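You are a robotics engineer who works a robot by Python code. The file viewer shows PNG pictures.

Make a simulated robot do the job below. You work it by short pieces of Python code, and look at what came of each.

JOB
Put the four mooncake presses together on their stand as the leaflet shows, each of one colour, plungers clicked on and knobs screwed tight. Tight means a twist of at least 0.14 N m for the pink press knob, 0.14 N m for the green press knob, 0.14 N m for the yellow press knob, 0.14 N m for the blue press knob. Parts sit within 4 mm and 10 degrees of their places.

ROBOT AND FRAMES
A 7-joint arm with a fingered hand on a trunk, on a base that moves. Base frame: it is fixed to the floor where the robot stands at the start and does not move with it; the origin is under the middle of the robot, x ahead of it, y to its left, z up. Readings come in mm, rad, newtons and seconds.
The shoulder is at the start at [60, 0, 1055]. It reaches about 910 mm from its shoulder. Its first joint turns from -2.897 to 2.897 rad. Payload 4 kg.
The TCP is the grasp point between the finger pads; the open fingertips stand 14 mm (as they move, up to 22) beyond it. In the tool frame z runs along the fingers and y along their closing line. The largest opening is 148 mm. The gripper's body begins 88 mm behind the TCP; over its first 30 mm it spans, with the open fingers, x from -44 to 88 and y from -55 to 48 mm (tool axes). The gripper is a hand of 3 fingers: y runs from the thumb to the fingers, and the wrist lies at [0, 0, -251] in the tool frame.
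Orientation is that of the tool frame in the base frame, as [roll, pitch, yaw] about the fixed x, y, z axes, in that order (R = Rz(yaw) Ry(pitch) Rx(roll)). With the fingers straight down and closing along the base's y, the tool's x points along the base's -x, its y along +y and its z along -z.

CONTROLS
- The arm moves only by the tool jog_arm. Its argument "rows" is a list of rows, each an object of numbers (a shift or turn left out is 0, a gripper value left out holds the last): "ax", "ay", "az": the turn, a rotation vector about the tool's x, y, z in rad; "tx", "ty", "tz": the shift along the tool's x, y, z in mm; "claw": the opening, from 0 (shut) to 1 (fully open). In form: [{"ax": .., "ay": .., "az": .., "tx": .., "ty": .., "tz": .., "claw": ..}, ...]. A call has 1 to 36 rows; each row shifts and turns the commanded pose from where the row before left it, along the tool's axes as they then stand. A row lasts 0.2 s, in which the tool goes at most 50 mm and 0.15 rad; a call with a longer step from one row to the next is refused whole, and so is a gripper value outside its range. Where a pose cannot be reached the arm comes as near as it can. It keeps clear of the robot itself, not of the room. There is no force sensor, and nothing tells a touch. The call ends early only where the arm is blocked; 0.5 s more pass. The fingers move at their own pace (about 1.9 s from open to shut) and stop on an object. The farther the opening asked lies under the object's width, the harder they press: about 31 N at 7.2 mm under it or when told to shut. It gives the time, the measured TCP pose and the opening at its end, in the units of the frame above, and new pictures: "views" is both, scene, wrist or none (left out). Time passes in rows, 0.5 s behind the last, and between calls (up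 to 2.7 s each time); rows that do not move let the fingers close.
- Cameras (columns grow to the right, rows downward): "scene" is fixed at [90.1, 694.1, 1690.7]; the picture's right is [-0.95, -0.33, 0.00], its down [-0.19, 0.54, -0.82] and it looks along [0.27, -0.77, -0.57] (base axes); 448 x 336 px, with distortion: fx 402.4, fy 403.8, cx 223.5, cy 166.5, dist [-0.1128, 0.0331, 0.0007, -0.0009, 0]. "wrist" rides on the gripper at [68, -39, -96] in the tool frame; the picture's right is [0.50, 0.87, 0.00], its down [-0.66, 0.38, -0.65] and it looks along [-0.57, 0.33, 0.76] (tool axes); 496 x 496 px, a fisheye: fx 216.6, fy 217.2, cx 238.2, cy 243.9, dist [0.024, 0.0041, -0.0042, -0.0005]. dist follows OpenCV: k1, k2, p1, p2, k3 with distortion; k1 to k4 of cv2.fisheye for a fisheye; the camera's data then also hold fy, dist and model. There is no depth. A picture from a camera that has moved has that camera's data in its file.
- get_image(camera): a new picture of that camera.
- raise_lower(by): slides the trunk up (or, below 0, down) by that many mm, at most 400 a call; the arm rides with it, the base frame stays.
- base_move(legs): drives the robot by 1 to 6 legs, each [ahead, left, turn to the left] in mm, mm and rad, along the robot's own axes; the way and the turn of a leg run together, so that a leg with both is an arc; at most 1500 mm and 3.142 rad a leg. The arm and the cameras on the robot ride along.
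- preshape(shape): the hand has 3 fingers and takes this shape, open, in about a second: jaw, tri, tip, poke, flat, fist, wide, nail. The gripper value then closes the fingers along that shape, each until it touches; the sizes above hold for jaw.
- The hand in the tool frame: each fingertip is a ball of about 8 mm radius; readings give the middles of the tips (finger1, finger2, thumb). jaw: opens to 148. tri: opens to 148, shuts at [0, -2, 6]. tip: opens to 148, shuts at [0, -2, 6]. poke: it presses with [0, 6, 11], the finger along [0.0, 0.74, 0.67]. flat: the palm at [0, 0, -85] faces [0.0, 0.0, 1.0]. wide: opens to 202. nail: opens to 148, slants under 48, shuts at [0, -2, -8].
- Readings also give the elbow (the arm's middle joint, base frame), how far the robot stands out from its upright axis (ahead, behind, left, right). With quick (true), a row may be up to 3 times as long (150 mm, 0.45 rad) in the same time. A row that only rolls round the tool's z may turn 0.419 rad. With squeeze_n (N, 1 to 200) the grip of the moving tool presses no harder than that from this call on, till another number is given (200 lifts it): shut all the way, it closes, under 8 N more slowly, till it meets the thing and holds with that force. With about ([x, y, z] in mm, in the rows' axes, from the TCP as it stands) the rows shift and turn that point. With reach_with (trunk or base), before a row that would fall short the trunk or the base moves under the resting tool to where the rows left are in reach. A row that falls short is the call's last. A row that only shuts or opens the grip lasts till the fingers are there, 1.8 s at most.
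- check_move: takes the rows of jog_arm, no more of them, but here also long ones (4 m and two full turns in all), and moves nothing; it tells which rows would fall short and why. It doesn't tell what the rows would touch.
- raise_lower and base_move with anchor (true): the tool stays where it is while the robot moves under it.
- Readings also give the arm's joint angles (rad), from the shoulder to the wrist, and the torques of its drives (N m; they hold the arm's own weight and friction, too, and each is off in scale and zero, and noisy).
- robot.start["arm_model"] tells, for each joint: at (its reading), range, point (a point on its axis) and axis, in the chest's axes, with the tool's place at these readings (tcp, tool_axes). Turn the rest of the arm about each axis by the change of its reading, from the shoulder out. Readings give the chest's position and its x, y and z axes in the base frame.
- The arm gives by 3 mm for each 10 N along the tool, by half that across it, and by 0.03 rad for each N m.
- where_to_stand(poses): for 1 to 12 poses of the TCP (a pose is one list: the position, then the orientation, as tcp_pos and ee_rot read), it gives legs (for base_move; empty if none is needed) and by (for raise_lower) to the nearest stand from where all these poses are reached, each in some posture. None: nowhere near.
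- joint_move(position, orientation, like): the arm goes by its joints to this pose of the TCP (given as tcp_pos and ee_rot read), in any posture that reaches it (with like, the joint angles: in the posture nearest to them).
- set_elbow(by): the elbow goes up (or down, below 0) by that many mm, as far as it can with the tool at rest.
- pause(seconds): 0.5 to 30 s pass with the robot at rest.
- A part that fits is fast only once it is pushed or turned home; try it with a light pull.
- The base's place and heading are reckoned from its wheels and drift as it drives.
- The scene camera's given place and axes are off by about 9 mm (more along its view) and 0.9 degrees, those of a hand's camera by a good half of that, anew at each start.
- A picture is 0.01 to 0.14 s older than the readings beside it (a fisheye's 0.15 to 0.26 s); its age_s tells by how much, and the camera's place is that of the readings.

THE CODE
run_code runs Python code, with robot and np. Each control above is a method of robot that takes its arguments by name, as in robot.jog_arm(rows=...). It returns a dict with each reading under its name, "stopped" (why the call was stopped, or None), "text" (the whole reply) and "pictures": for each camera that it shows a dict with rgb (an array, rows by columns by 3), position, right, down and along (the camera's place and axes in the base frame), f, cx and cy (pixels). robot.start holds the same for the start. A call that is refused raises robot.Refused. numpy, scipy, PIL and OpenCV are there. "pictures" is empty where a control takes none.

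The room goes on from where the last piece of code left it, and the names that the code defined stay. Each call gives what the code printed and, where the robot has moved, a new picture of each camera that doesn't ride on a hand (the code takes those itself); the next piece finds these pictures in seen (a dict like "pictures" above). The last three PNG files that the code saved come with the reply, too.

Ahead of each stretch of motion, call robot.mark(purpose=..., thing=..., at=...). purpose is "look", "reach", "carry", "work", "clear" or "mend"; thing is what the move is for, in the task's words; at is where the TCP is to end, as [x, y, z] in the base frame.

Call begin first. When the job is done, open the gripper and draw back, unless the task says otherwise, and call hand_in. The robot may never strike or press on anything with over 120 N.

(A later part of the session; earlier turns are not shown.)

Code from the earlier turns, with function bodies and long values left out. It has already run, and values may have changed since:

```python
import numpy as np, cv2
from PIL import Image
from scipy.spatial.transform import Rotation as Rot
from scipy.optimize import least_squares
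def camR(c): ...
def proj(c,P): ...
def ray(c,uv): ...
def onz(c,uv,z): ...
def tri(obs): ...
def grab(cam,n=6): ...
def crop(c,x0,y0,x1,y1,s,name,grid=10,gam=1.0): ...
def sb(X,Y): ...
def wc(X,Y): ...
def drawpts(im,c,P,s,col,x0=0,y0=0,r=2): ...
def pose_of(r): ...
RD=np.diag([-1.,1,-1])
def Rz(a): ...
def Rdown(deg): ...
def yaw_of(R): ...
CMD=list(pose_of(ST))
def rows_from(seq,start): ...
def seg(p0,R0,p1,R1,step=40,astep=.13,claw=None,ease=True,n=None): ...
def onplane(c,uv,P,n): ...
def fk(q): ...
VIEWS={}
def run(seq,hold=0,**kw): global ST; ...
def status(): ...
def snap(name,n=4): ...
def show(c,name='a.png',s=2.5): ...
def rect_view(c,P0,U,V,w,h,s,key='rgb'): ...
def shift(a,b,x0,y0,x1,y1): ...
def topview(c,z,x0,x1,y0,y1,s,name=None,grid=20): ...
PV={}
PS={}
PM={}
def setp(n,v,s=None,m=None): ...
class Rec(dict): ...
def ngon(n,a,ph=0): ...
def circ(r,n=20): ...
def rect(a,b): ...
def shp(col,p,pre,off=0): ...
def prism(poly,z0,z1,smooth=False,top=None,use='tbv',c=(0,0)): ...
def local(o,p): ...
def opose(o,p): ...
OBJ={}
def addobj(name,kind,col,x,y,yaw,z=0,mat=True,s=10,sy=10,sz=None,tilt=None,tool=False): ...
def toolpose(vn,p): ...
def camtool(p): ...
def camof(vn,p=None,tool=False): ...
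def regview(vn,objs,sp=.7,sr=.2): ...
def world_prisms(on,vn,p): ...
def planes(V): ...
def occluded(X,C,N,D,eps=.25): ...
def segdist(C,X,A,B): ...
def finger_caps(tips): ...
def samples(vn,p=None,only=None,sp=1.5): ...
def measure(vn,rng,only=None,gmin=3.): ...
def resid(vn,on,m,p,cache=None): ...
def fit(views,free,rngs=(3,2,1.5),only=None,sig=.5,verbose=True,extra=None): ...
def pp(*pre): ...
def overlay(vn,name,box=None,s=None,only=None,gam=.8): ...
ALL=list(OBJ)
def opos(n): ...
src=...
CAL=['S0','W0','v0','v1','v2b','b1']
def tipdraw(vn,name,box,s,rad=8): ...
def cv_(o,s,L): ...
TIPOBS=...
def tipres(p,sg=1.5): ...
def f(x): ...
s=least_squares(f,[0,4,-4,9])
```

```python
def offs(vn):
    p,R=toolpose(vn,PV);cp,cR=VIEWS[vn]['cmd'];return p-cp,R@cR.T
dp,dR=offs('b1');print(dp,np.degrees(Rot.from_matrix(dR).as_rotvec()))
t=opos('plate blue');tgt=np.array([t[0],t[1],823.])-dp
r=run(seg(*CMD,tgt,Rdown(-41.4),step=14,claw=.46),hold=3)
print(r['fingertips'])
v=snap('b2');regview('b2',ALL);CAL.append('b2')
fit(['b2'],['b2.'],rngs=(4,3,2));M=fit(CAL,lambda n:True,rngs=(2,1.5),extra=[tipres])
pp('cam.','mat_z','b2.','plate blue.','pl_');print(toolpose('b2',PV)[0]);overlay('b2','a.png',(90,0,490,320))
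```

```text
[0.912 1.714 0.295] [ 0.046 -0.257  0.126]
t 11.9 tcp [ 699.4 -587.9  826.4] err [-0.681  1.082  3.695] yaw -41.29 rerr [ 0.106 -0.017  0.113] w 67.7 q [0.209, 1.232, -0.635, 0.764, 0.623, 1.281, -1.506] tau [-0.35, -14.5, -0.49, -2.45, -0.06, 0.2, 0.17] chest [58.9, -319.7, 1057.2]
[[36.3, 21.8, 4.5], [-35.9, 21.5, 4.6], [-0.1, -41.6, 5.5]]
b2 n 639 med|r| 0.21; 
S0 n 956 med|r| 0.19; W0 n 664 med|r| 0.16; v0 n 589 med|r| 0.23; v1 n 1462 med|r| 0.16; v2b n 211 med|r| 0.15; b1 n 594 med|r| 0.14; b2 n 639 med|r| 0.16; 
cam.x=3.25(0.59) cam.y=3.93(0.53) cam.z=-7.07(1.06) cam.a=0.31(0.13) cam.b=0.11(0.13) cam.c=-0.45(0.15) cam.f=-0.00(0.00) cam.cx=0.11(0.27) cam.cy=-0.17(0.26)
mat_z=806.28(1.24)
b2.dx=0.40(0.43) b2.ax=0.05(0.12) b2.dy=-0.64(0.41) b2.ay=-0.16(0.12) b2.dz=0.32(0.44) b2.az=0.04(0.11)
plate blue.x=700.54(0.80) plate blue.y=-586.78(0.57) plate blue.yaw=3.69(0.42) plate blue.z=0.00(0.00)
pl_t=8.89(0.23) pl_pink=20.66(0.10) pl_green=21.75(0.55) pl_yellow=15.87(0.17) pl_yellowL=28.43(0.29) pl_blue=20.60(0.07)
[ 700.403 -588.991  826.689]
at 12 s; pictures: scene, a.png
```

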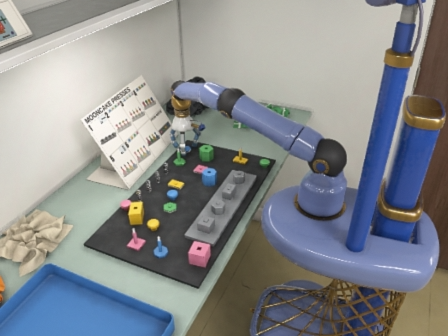

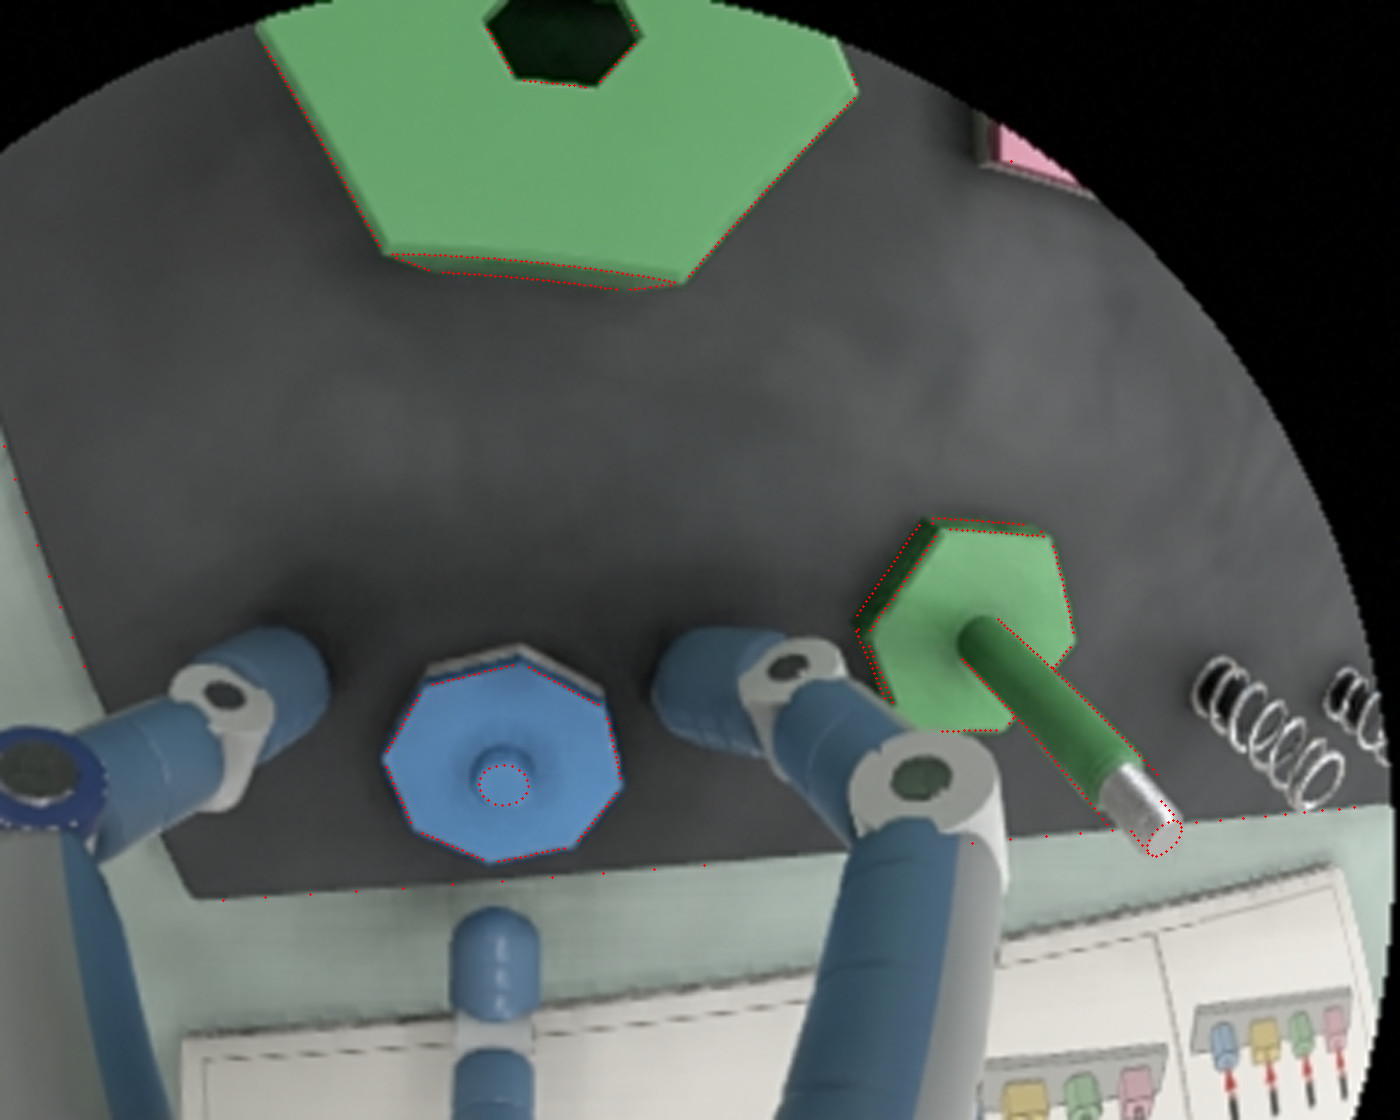

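```python
tgt=CMD[0]+[0.3,1.2,3.6]
r=run([(tgt,CMD[1],None)],hold=0,squeeze_n=12) if False else None
seq=[(tgt,CMD[1],None),(tgt,CMD[1],0.0)]
r=run(seq,hold=1,squeeze_n=12)
print(r['fingertips'])
v=snap('b3');crop(v,140,150,330,300,8,'a.png',gam=.7)
```

```text
t 13.8 tcp [ 699.6 -587.8  827.1] err [-0.781 -0.018  0.795] yaw -41.40 rerr [ 0.106 -0.017 -0.002] w 38.1 q [0.208, 1.23, -0.634, 0.766, 0.623, 1.279, -1.504] tau [-0.31, -19.74, -1.63, -4.26, -0.11, 0.09, 0.1] chest [59.4, -320.0, 1057.1]
[[26.4, 15.5, 6.2], [-22.3, 11.7, 5.5], [0.2, -22.2, 4.9]]
at 14 s; pictures: scene, a.png
```

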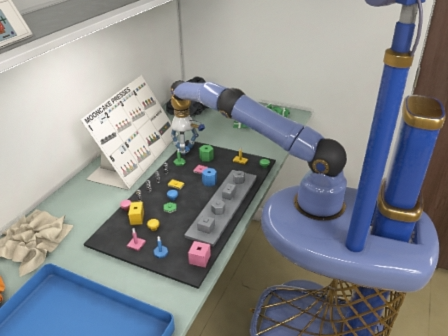

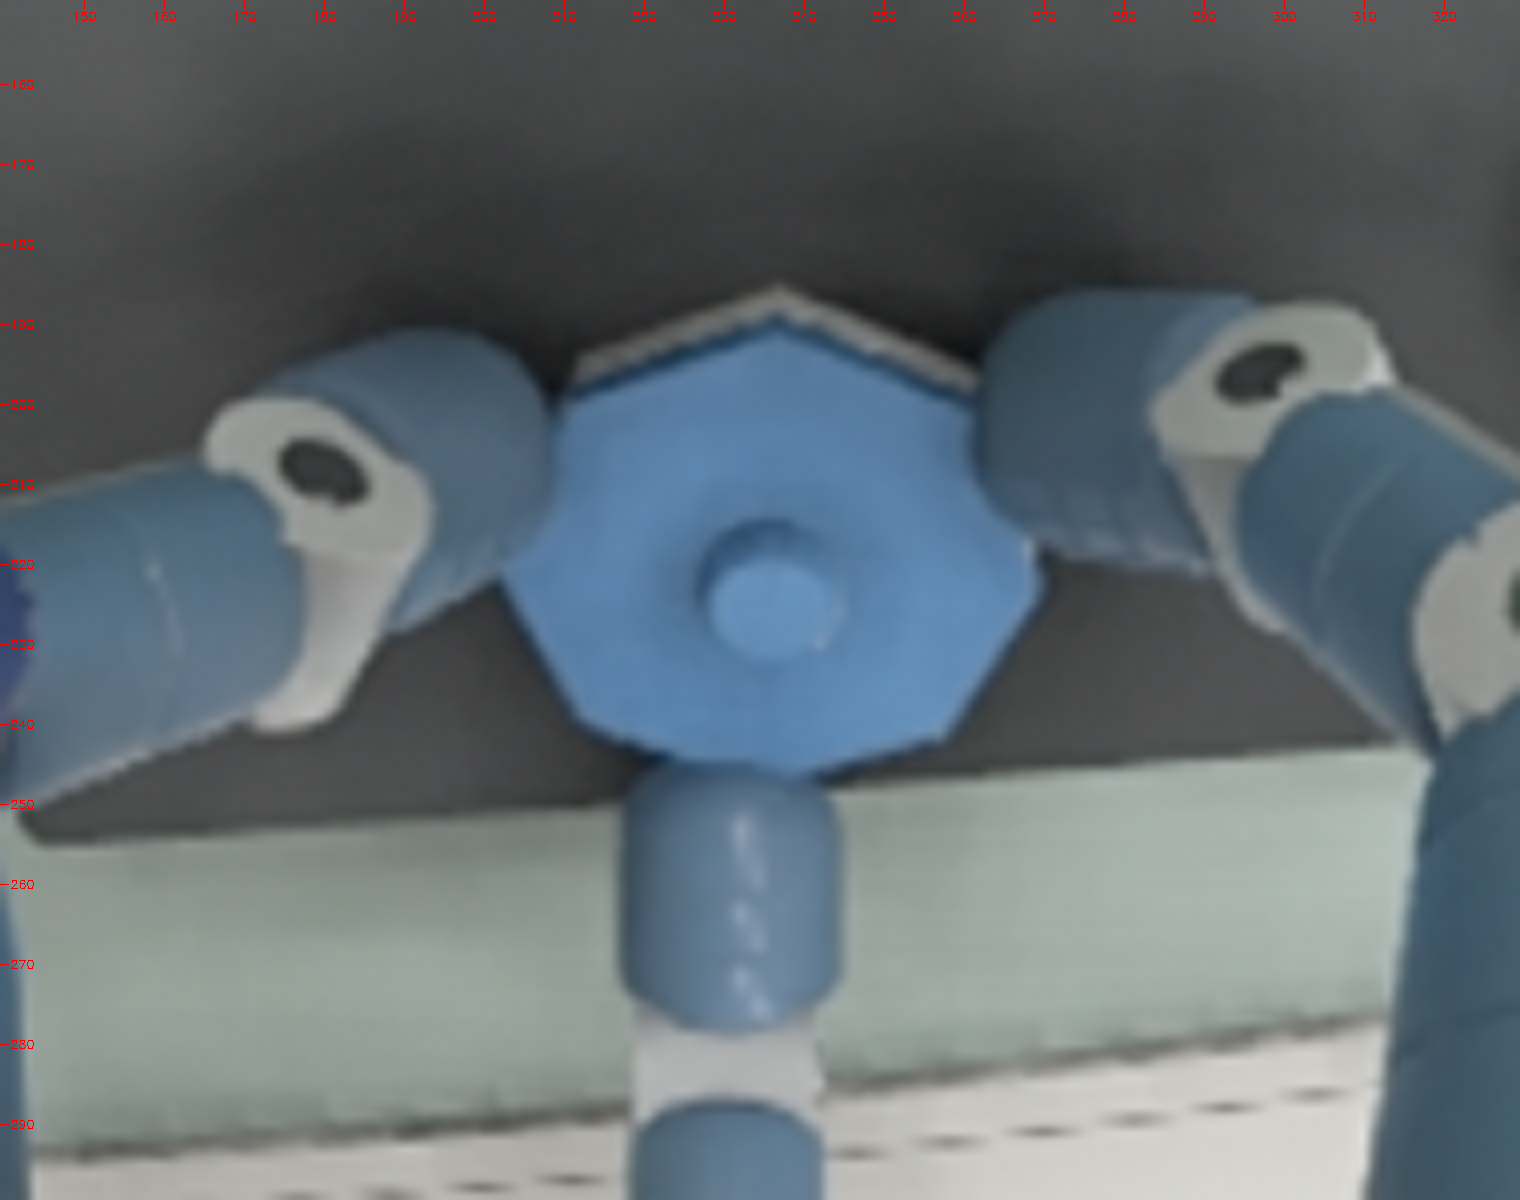

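```python
regview('b3',ALL)
robot.mark(purpose='carry',thing='blue plate',at=[423,-438,868])
r=run(seg(*CMD,CMD[0]+[0,0,32],CMD[1],step=8),hold=2)
print(r['fingertips'])
v=snap('b4');crop(v,140,150,330,300,8,'a.png',gam=.7)
```

```text
t 15.7 tcp [ 700.3 -587.3  858.7] err [-0.081  0.482  0.395] yaw -41.40 rerr [ 0.106 -0.017 -0.002] w 11.7 q [0.211, 1.185, -0.637, 0.752, 0.604, 1.333, -1.496] tau [-0.02, -19.07, -1.5, -4.71, -0.12, 0.13, 0.11] chest [59.2, -319.5, 1056.1]
[[13.6, 7.8, 6.0], [-11.8, 6.8, 6.2], [-0.4, -13.0, 5.7]]
at 16 s; pictures: scene, a.png
```

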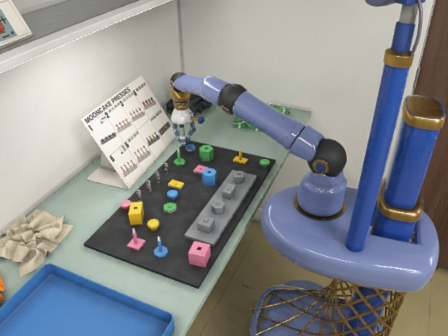

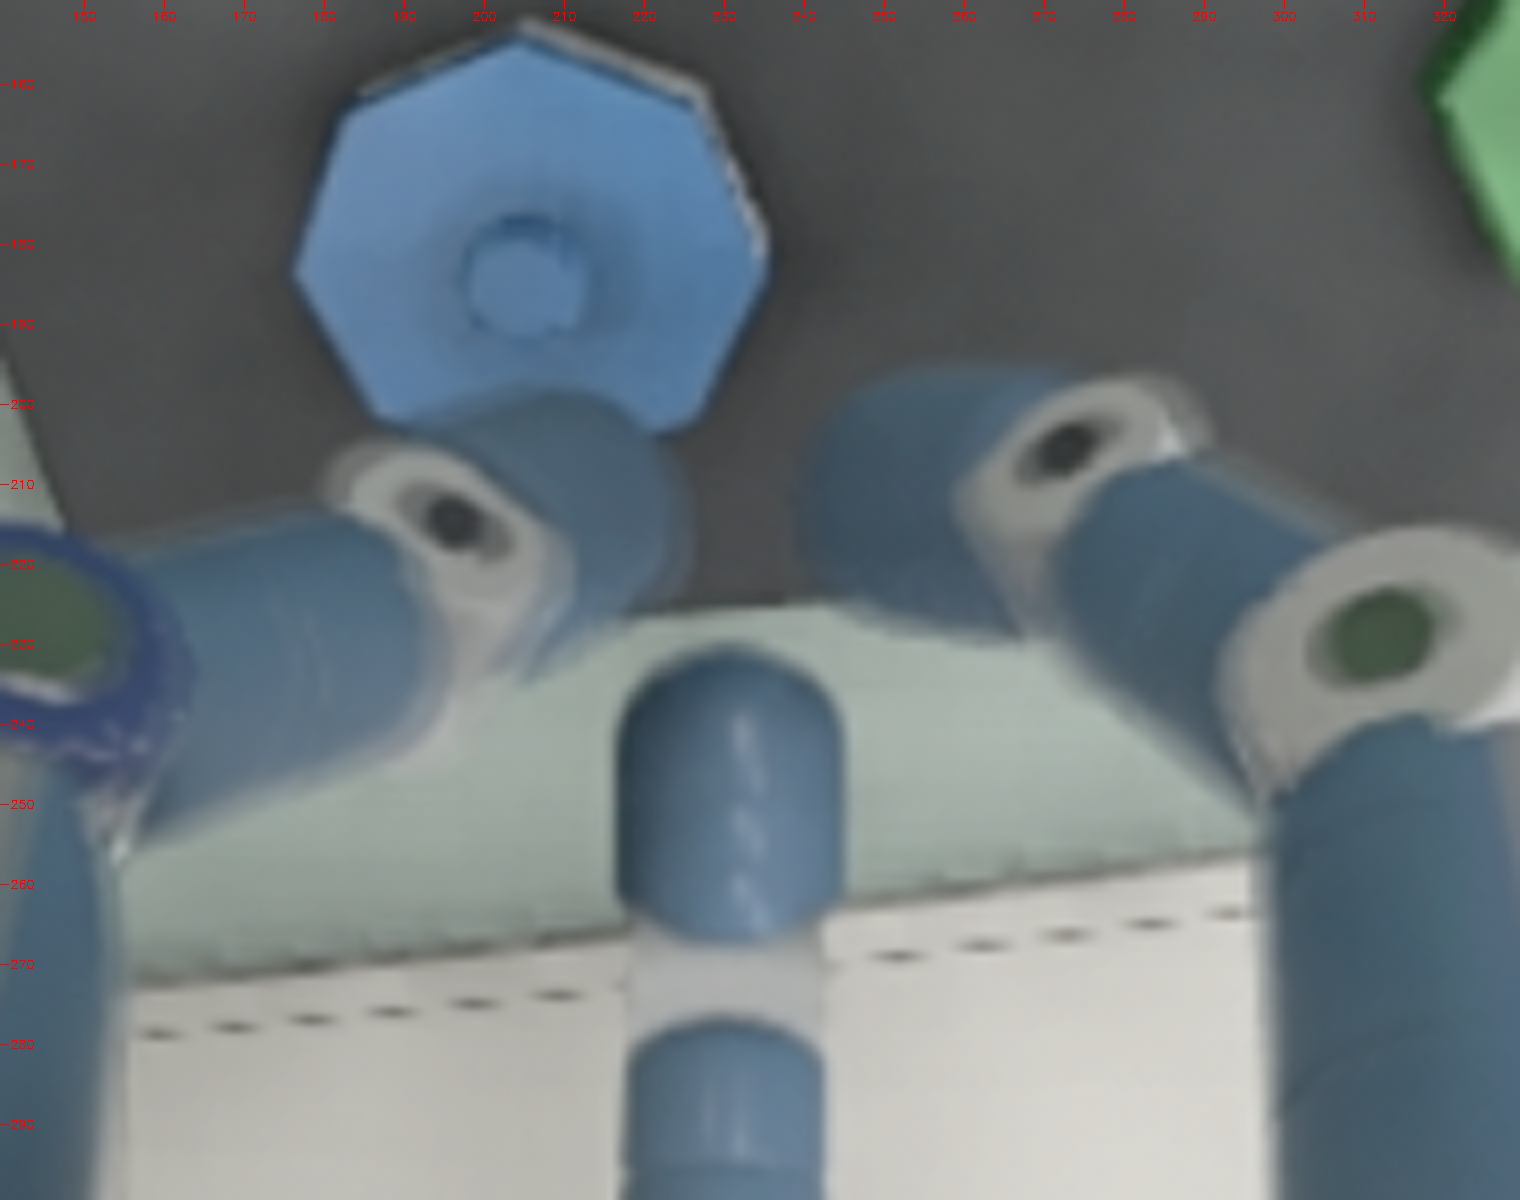

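```python
regview('b4',ALL)
def locate(vn,name,uv,ztop,yaw=None):
    P=onz(camof(vn),[uv],ztop)[0];setp(name+'.x',P[0],10);setp(name+'.y',P[1],10)
    if yaw is not None: setp(name+'.yaw',yaw,15)
def fork(name):
    # keep the old pose for the old views, give the part a fresh pose
    k=0
    while name+'#%d'%k in OBJ: k+=1
    old=name+'#%d'%k;OBJ[old]=dict(OBJ[name]);OBJ[old]['pose']=old
    for n in list(PV):
        if n.startswith(name+'.'):
            m=old+n[len(name):];PV[m]=PV[n];PM[m]=PM[n]
            if n in PS: PS[m]=PS[n]
    for v in VIEWS.values():
        if 'objs' in v: v['objs']=[old if o==name else o for o in v['objs']]
    return old
fork('plate blue');VIEWS['b4']['objs']=list(ALL)
fit(['b4'],['b4.'],rngs=(3,2),only=[o for o in ALL if o!='plate blue'])
locate('b4','plate blue',(205.3,183.5),815)
fit(['b4'],['plate blue.'],rngs=(4,3,2,1.5));pp('plate blue.','b4.')
overlay('b4','a.png',(90,0,490,320))
s=grab('scene',12);crop(s,155,85,215,170,16,'b.png',gam=.8)
```

```text
b4 n 521 med|r| 0.13; 
b4 n 588 med|r| 0.12; 
plate blue.x=686.22(0.07) plate blue.y=-605.40(0.07) plate blue.yaw=9.95(0.71) plate blue.z=0.00(0.00)
b4.dx=0.29(0.04) b4.ax=0.02(0.05) b4.dy=-0.34(0.05) b4.ay=-0.03(0.05) b4.dz=0.66(0.11) b4.az=-0.03(0.03)
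at 16 s; pictures: a.png, b.png
```

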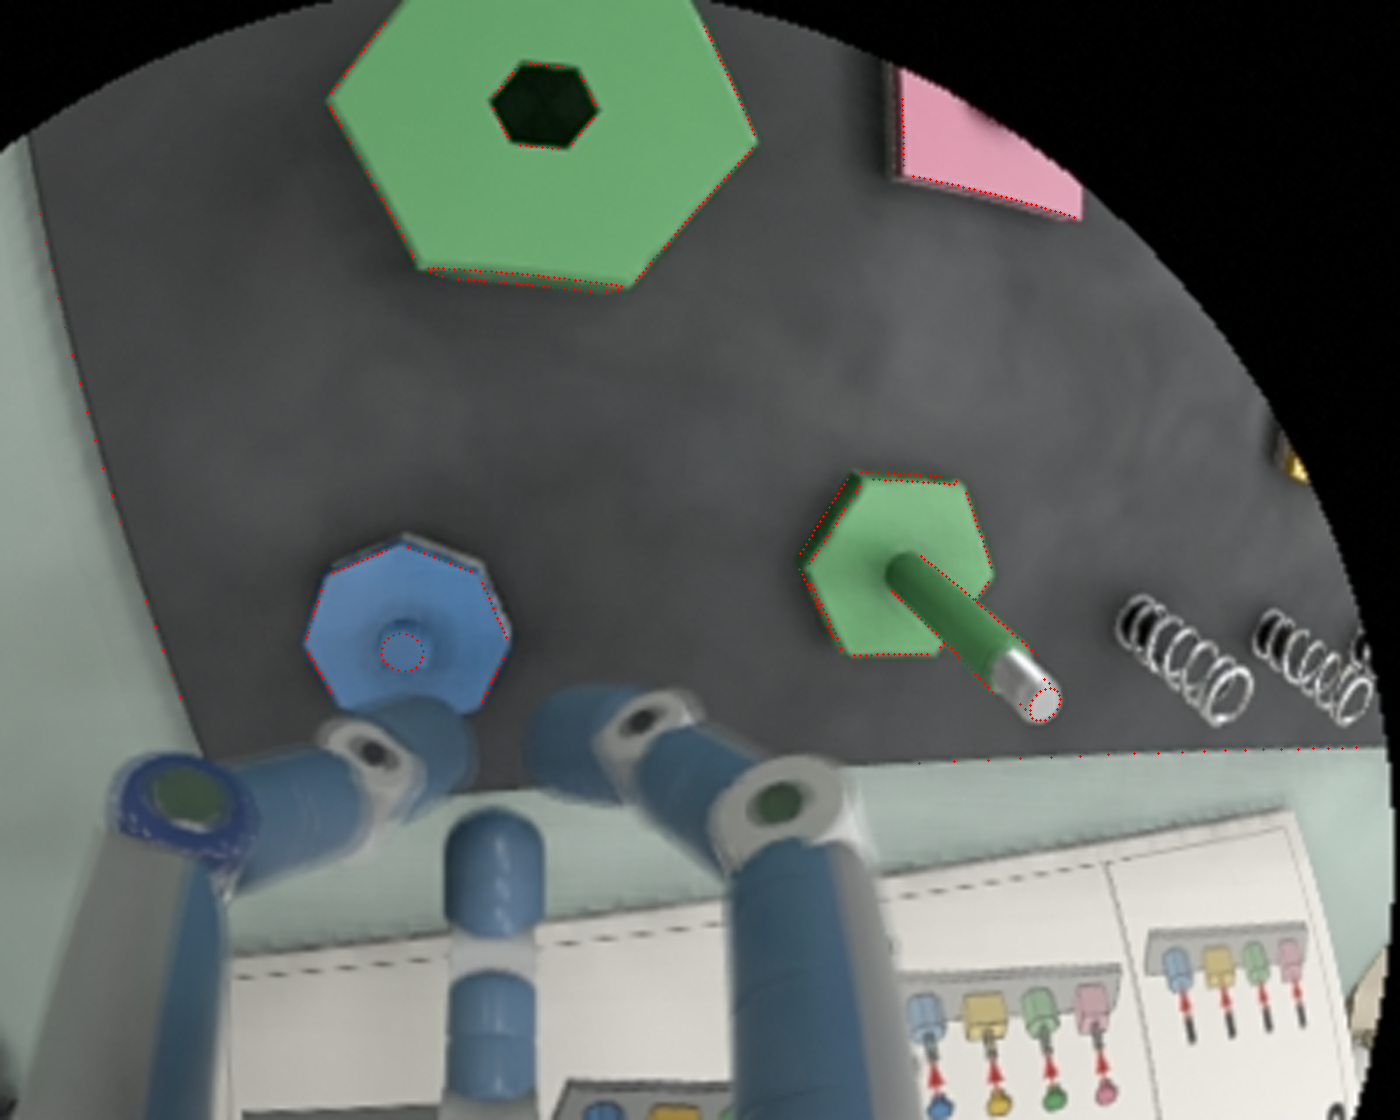

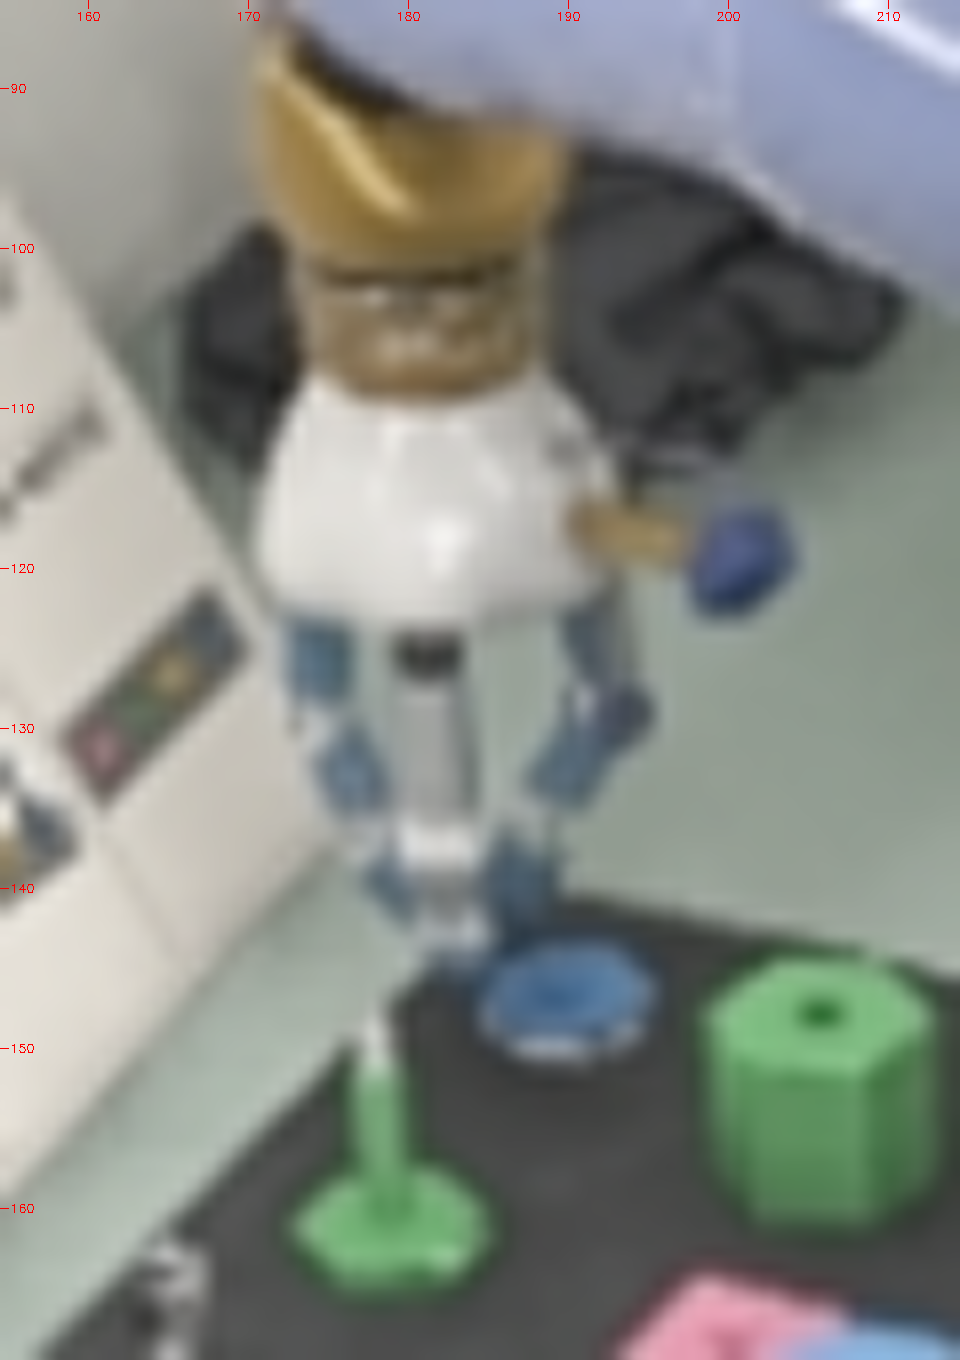

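```python
robot.mark(purpose='mend',thing='blue plate',at=[686,-605,815])
dp,dR=offs('b4');print(dp)
t=opos('plate blue')
r=run(seg(*CMD,np.array([t[0],t[1],858.])-dp,Rdown(-35),step=14,claw=.4))
ST=robot.preshape(shape='nail');print(ST['text'])
r=run([(CMD[0],CMD[1],.36)],hold=2);print(r['fingertips'])
v=snap('b5');show(v,'a.png',3)
s=grab('scene',12);crop(s,155,85,215,170,16,'b.png',gam=.8)
```

```text
[ 0.303 -0.612  1.314]
t 16.8 tcp [ 684.1 -604.7  858.1] err [-1.818  0.089  1.414] yaw -34.93 rerr [-0.01  -0.273  0.073] w 55.7 q [0.232, 1.154, -0.616, 0.82, 0.585, 1.297, -1.653] tau [0.09, -19.26, -1.92, -4.62, -0.21, 0.23, 0.14] chest [59.2, -319.4, 1056.1]
t: 17.7
tcp_pos: [684.1, -604.8, 857.9]
ee_rot: [3.141, 0.004, 2.532]
grip_width: 138.0
shape: nail
fingertips: [[70.0, 40.1, 6.6], [-69.8, 40.5, 6.4], [0.1, -80.2, 6.4]]
joint angles: [0.232, 1.155, -0.618, 0.817, 0.583, 1.299, -1.651]
joint torques: [0.11, -19.34, -1.62, -4.76, -0.13, 0.14, 0.08]
elbow: [421.3, -417.5, 1167.0]
trunk travel left (down, up): [-490.0, 100.0]
robot x, y, heading: [57.8, -318.2, 0.002]
stands out: [717.0, 316.0, 316.0, 361.0]
chest position: [59.1, -319.5, 1056.1]
chest axes: [[1.0, -0.0037, -0.0001], [0.0037, 1.0, 0.0], [0.0001, 0.0, 1.0]]
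t 20.3 tcp [ 684.1 -604.8  857.9] err [-1.818 -0.011  1.214] yaw -34.93 rerr [-0.104 -0.207  0.073] w 53.0 q [0.232, 1.155, -0.618, 0.817, 0.583, 1.299, -1.649] tau [0.05, -19.14, -1.62, -4.72, -0.13, 0.13, 0.09] chest [59.1, -319.5, 1056.1]
[[28.8, 16.9, -6.2], [-28.4, 17.1, -6.3], [-0.4, -34.0, -5.3]]
at 20 s; pictures: scene, a.png, b.png
```

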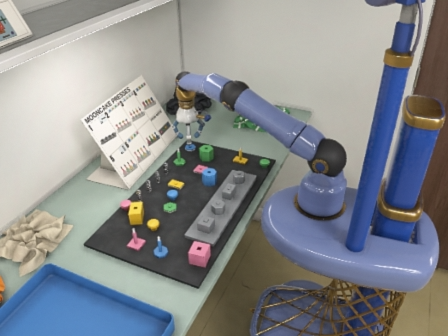

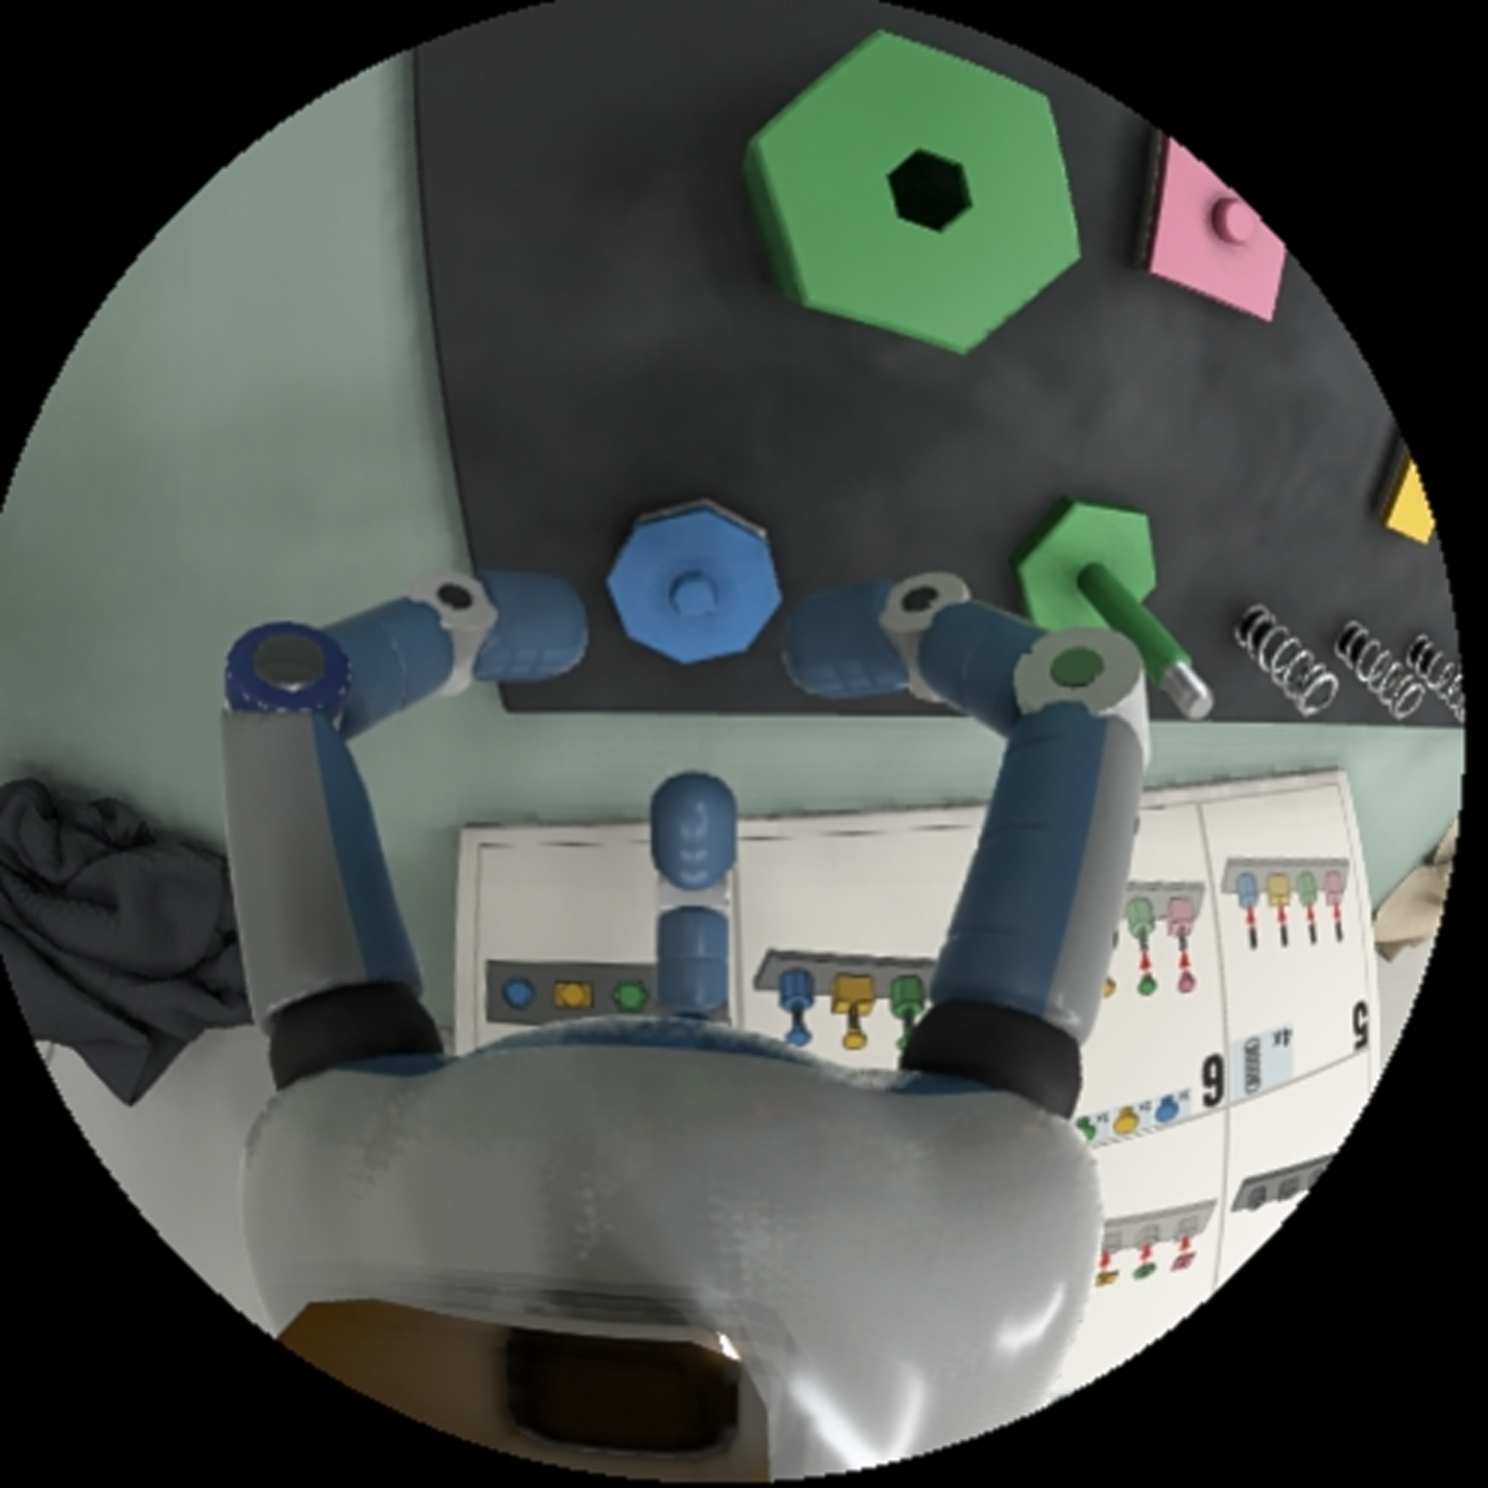

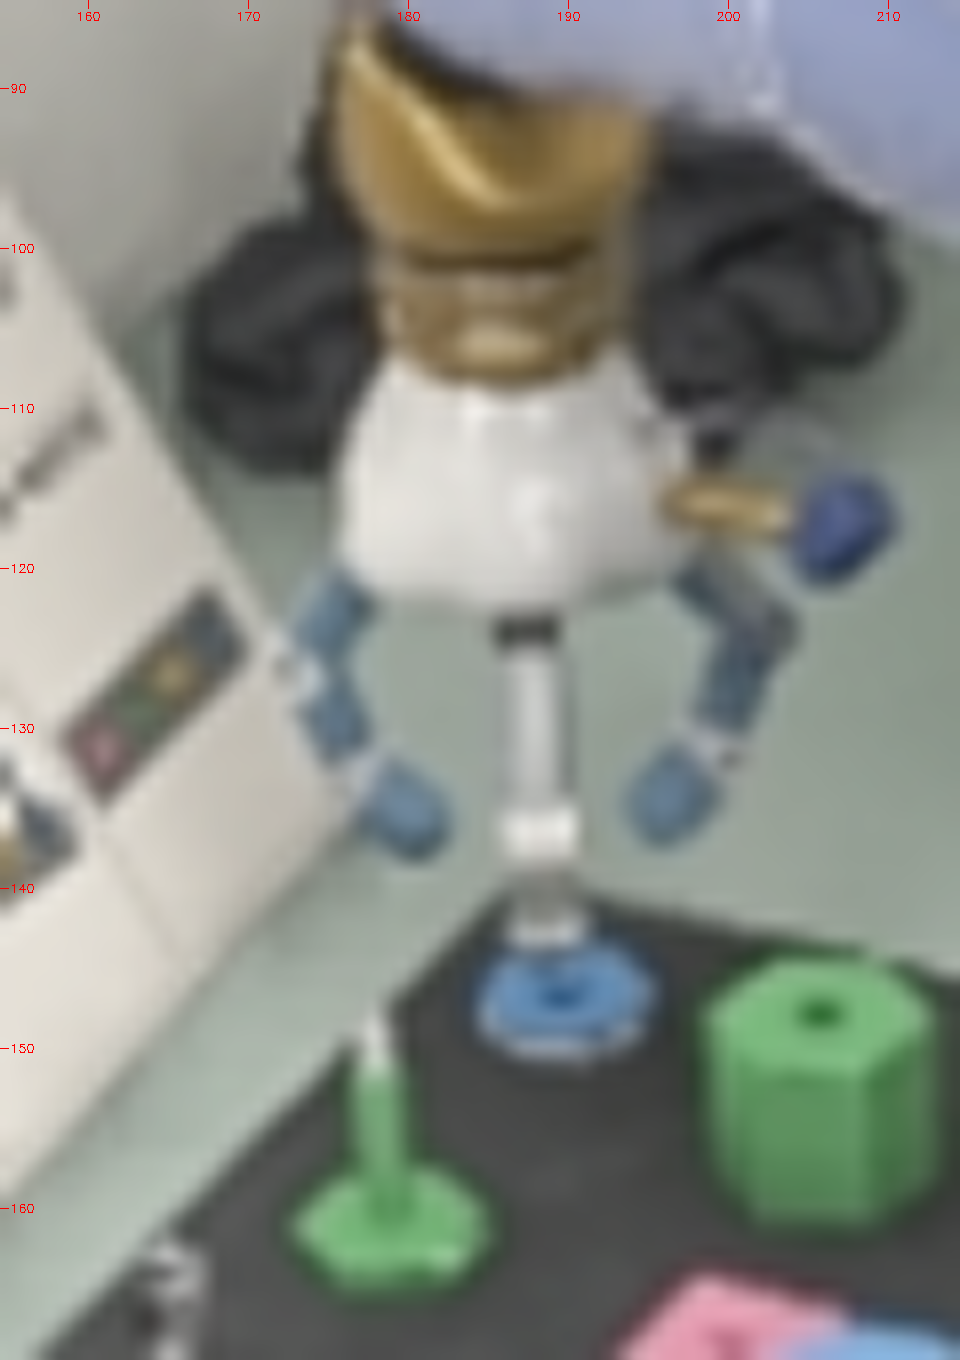

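```python
regview('b5',ALL);fit(['b5'],['b5.'],rngs=(3,2,1.5));pp('b5.')
def fingerpt(vn,i,uv,side):
    c=camof(vn,tool=True);u=RD@np.array([[.866,.5,0],[-.866,.5,0],[0,-1,0]][i]);n=np.cross(u,[0,0,1.]);n*=np.sign(n@c['position'])
    P=onplane(c,[uv],n*side,n)[0];return np.array([P@u,-P[2]])
for vn,i,uv,sd in (('b3',2,(180,208),9),('b3',0,(296.6,195.6),9),('b5',2,(151.3,198.7),9),('b5',0,(306,199),9),('b5',2,(96,220.5),11),('b5',0,(358.6,222),11),('v1',2,(104,177),9),('v1',0,(356.5,177),9),('v1',2,(93.5,220),11),('v1',0,(365,221.5),11)):
    t=VIEWS[vn]['tips'][i];print(vn,i,fingerpt(vn,i,uv,sd),'tip',np.hypot(t[0],t[1]).round(1),t[2])
tipdraw('b5','a.png',(130,165,330,305),7);tipdraw('b3','b.png',(130,165,330,305),7)
```

```text
b5 n 687 med|r| 0.15; 
b5.dx=1.93(0.04) b5.ax=0.11(0.03) b5.dy=-0.41(0.04) b5.ay=0.00(0.05) b5.dz=0.73(0.07) b5.az=-0.08(0.02)
b3 2 [ 32.766 -12.496] tip 22.2 4.9
b3 0 [44.417 -9.242] tip 30.6 6.2
b5 2 [ 47.573 -15.395] tip 34.0 -5.3
b5 0 [ 47.83  -15.502] tip 33.4 -6.2
b5 2 [ 61.236 -45.461] tip 34.0 -5.3
b5 0 [ 61.391 -45.715] tip 33.4 -6.2
v1 2 [ 74.424 -15.054] tip 82.1 5.9
v1 0 [ 74.8   -15.312] tip 82.2 5.6
v1 2 [ 62.185 -45.767] tip 82.1 5.9
v1 0 [ 63.506 -46.767] tip 82.2 5.6
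at 20 s; pictures: a.png, b.png
```

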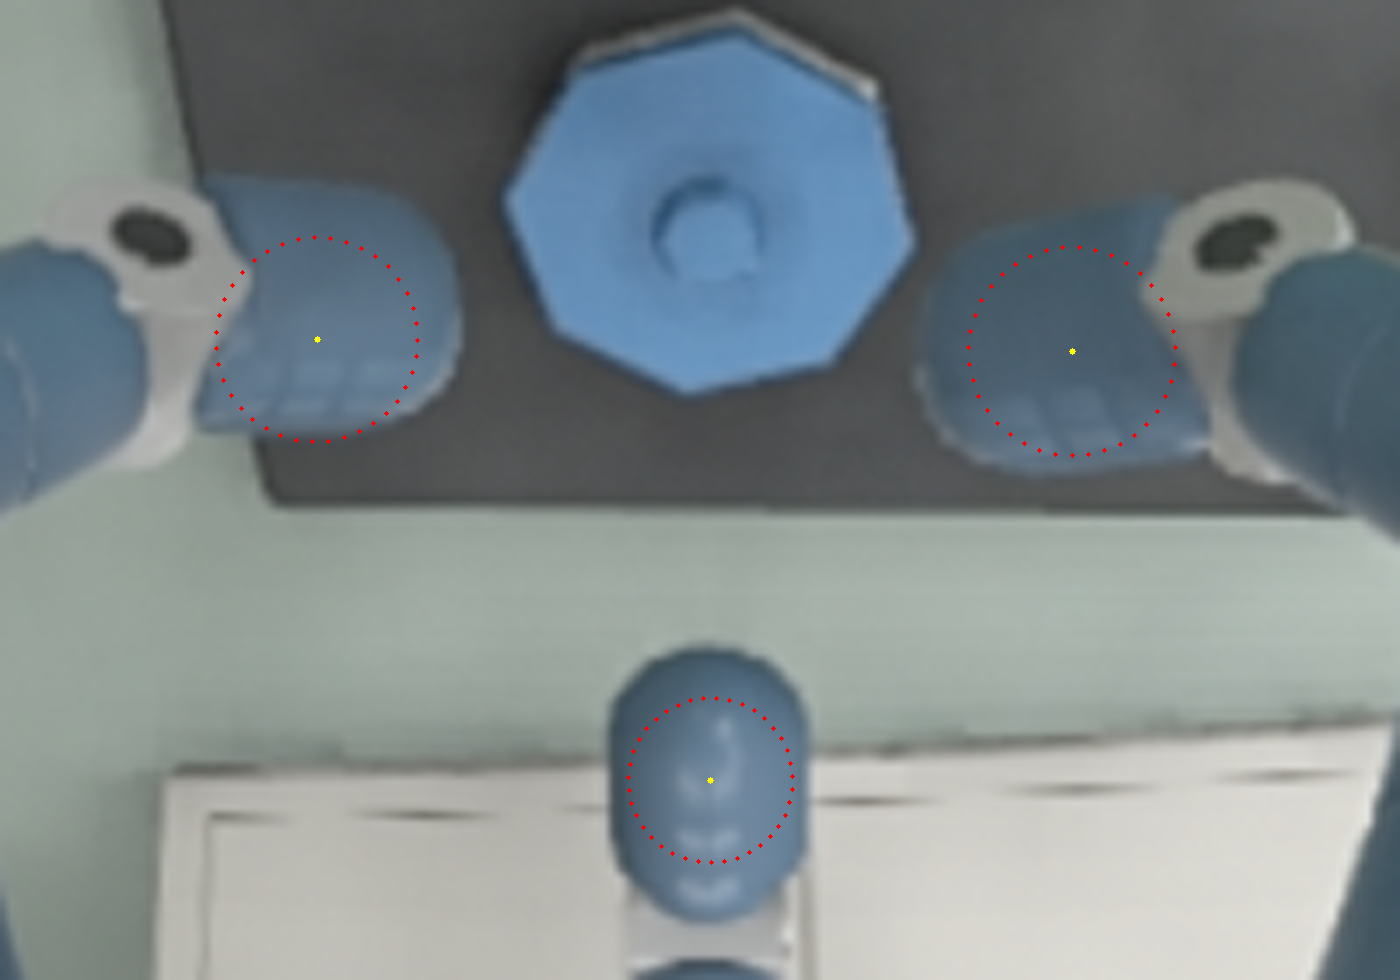

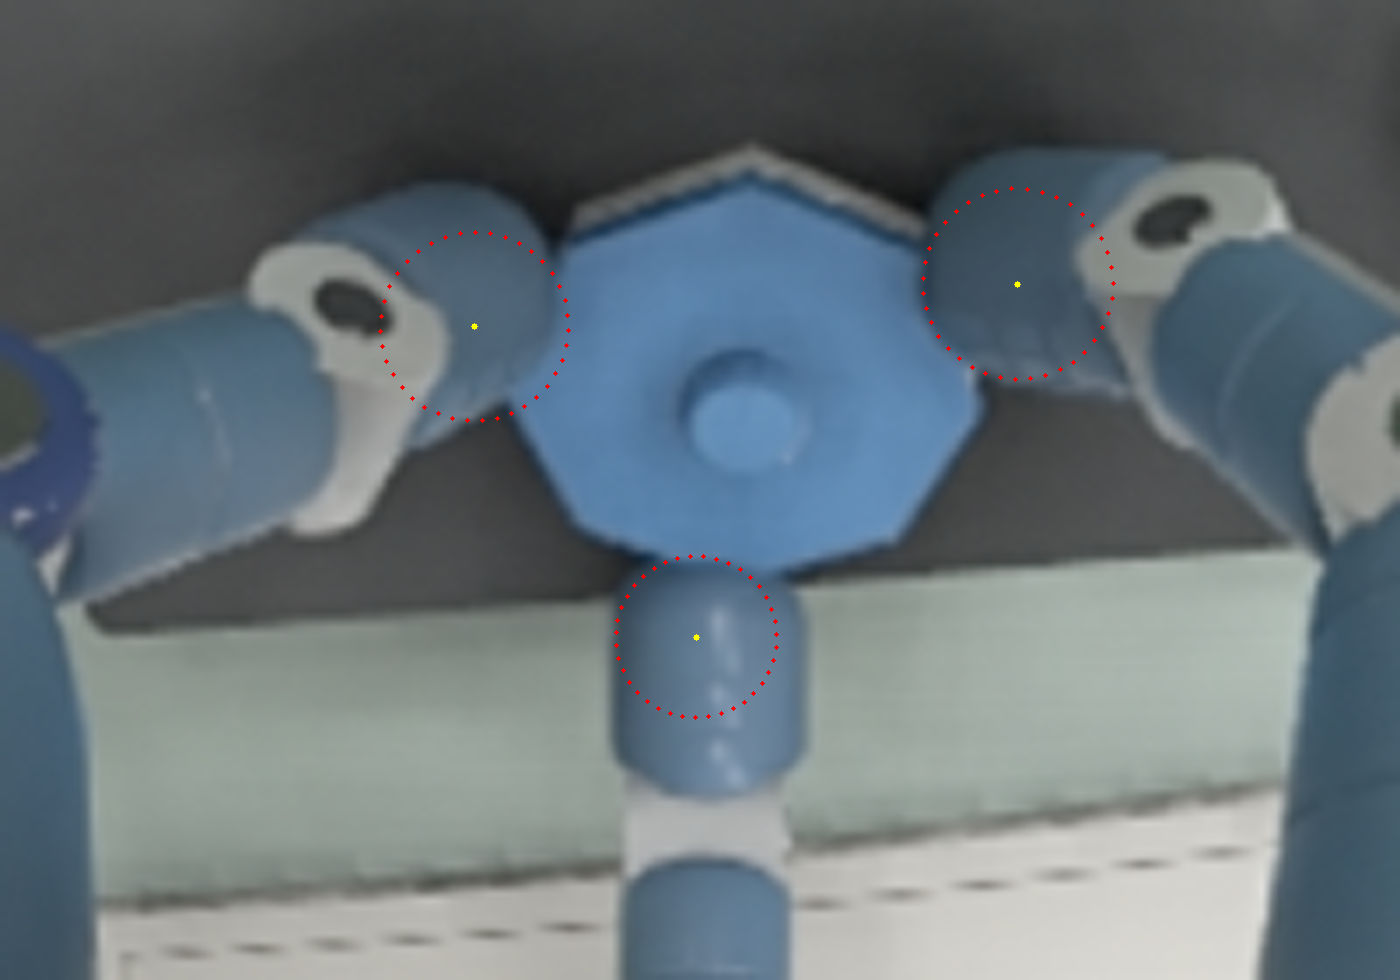

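```python
dp,dR=offs('b5');print(dp)
t=opos('plate blue')
r=run(seg(*CMD,np.array([t[0],t[1],817.])-[dp[0],dp[1],.8],Rdown(-35),step=12,claw=.39),hold=2)
print(r['fingertips'])
v=snap('b6');regview('b6',ALL);fit(['b6'],['b6.'],rngs=(3,2,1.5));print(toolpose('b6',PV)[0])
crop(v,140,150,330,300,8,'a.png',gam=.7)
```

```text
[ 0.542 -0.196  1.539]
t 21.9 tcp [ 684.8 -604.2  817.5] err [-0.879  1.004  1.3  ] yaw -34.93 rerr [-0.104 -0.207  0.073] w 55.8 q [0.239, 1.206, -0.592, 0.836, 0.588, 1.227, -1.658] tau [0.2, -17.68, -1.23, -3.92, -0.19, -0.01, 0.11] chest [58.9, -319.3, 1056.1]
[[32.2, 17.2, -3.1], [-32.1, 18.1, -2.3], [0.0, -36.2, -3.6]]
b6 n 641 med|r| 0.34; 
[ 685.714 -606.208  818.664]
at 22 s; pictures: scene, a.png
```

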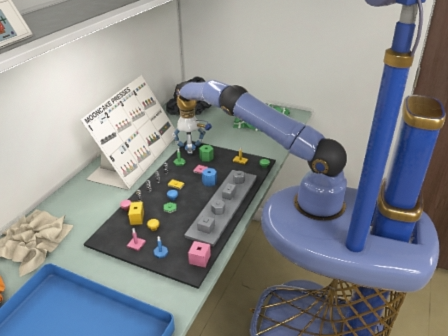

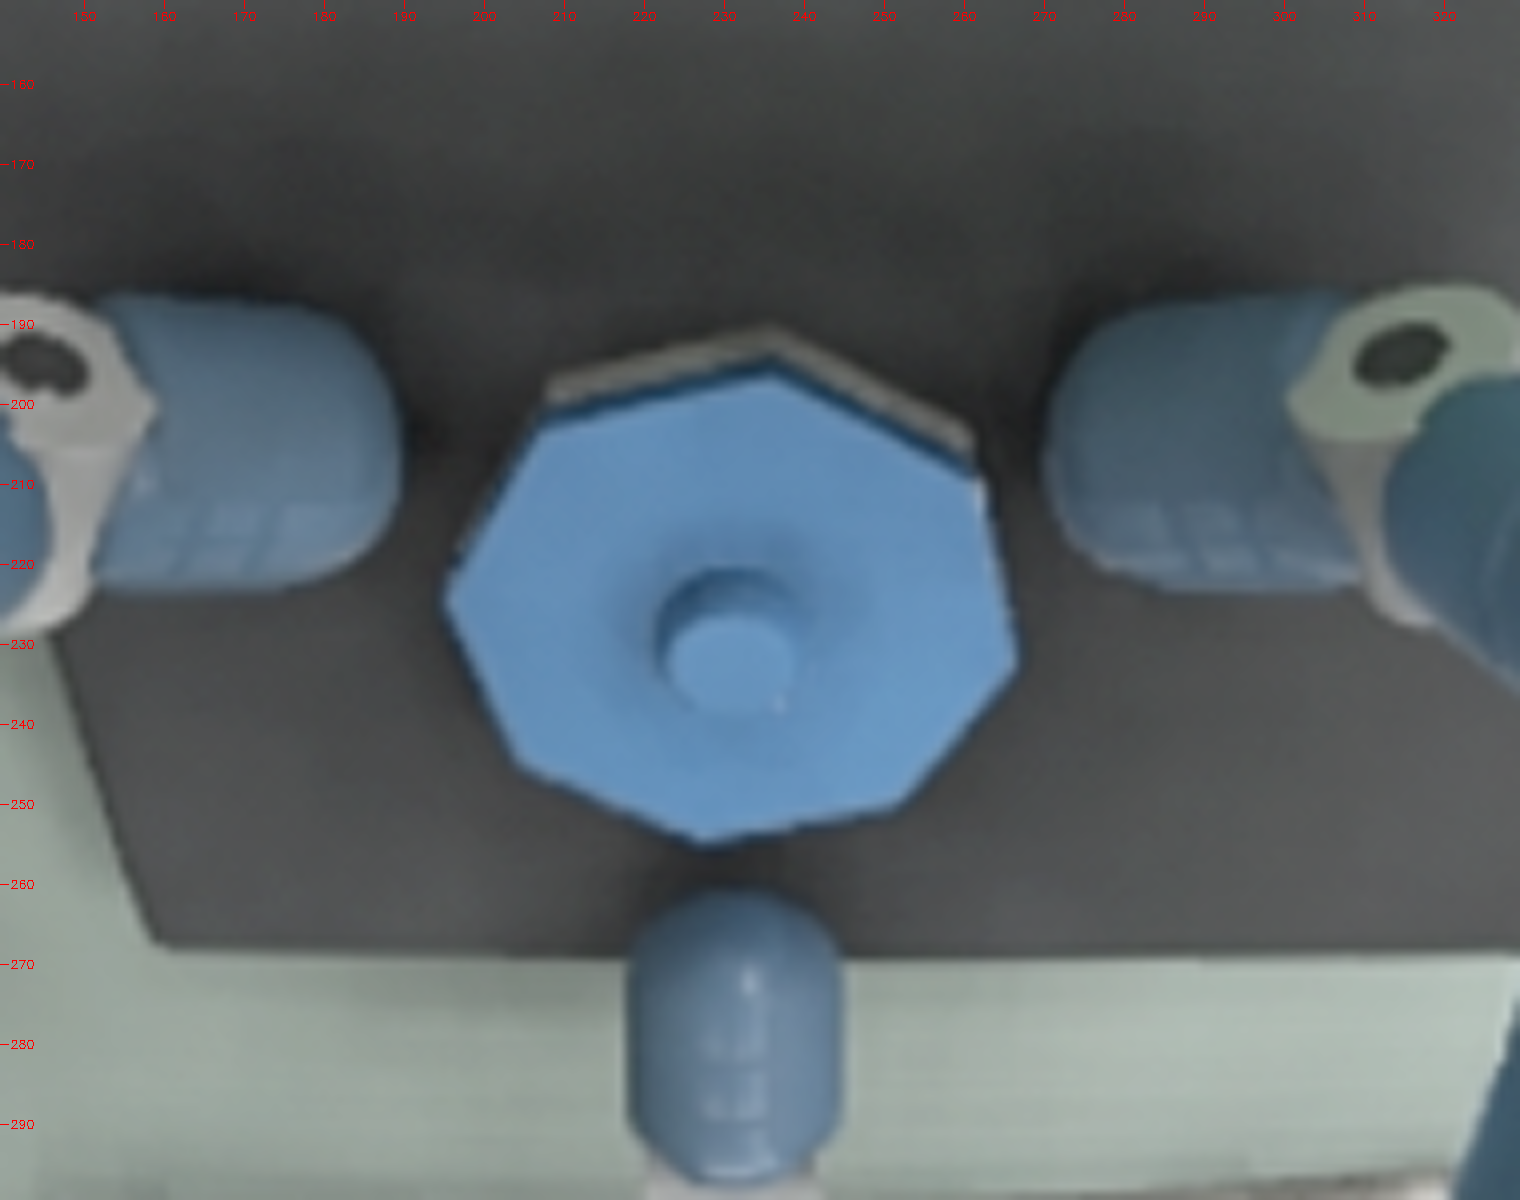

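```python
p0=CMD[0].copy()
r=run([(p0+[0.3,.4,-2],CMD[1],.335),(p0+[0.3,.4,-4.5],CMD[1],None)],hold=1)
print(r['fingertips'])
v=snap('b7');regview('b7',ALL);fit(['b7'],['b7.'],rngs=(3,2,1.5));print(toolpose('b7',PV)[0])
overlay('b7','a.png',(90,0,490,320))
```

```text
t 23.0 tcp [ 684.9 -604.4  812.4] err [-1.079  0.404  0.7  ] yaw -34.93 rerr [-0.104 -0.207  0.073] w 40.0 q [0.239, 1.216, -0.588, 0.833, 0.59, 1.218, -1.656] tau [-0.21, -19.51, -1.49, -4.3, -0.03, 0.2, 0.08] chest [59.2, -319.5, 1056.0]
[[23.4, 14.3, -7.6], [-24.3, 13.6, -8.5], [0.4, -29.4, -8.4]]
b7 n 412 med|r| 0.54; 
[ 685.729 -604.464  811.495]
at 23 s; pictures: scene, a.png
```

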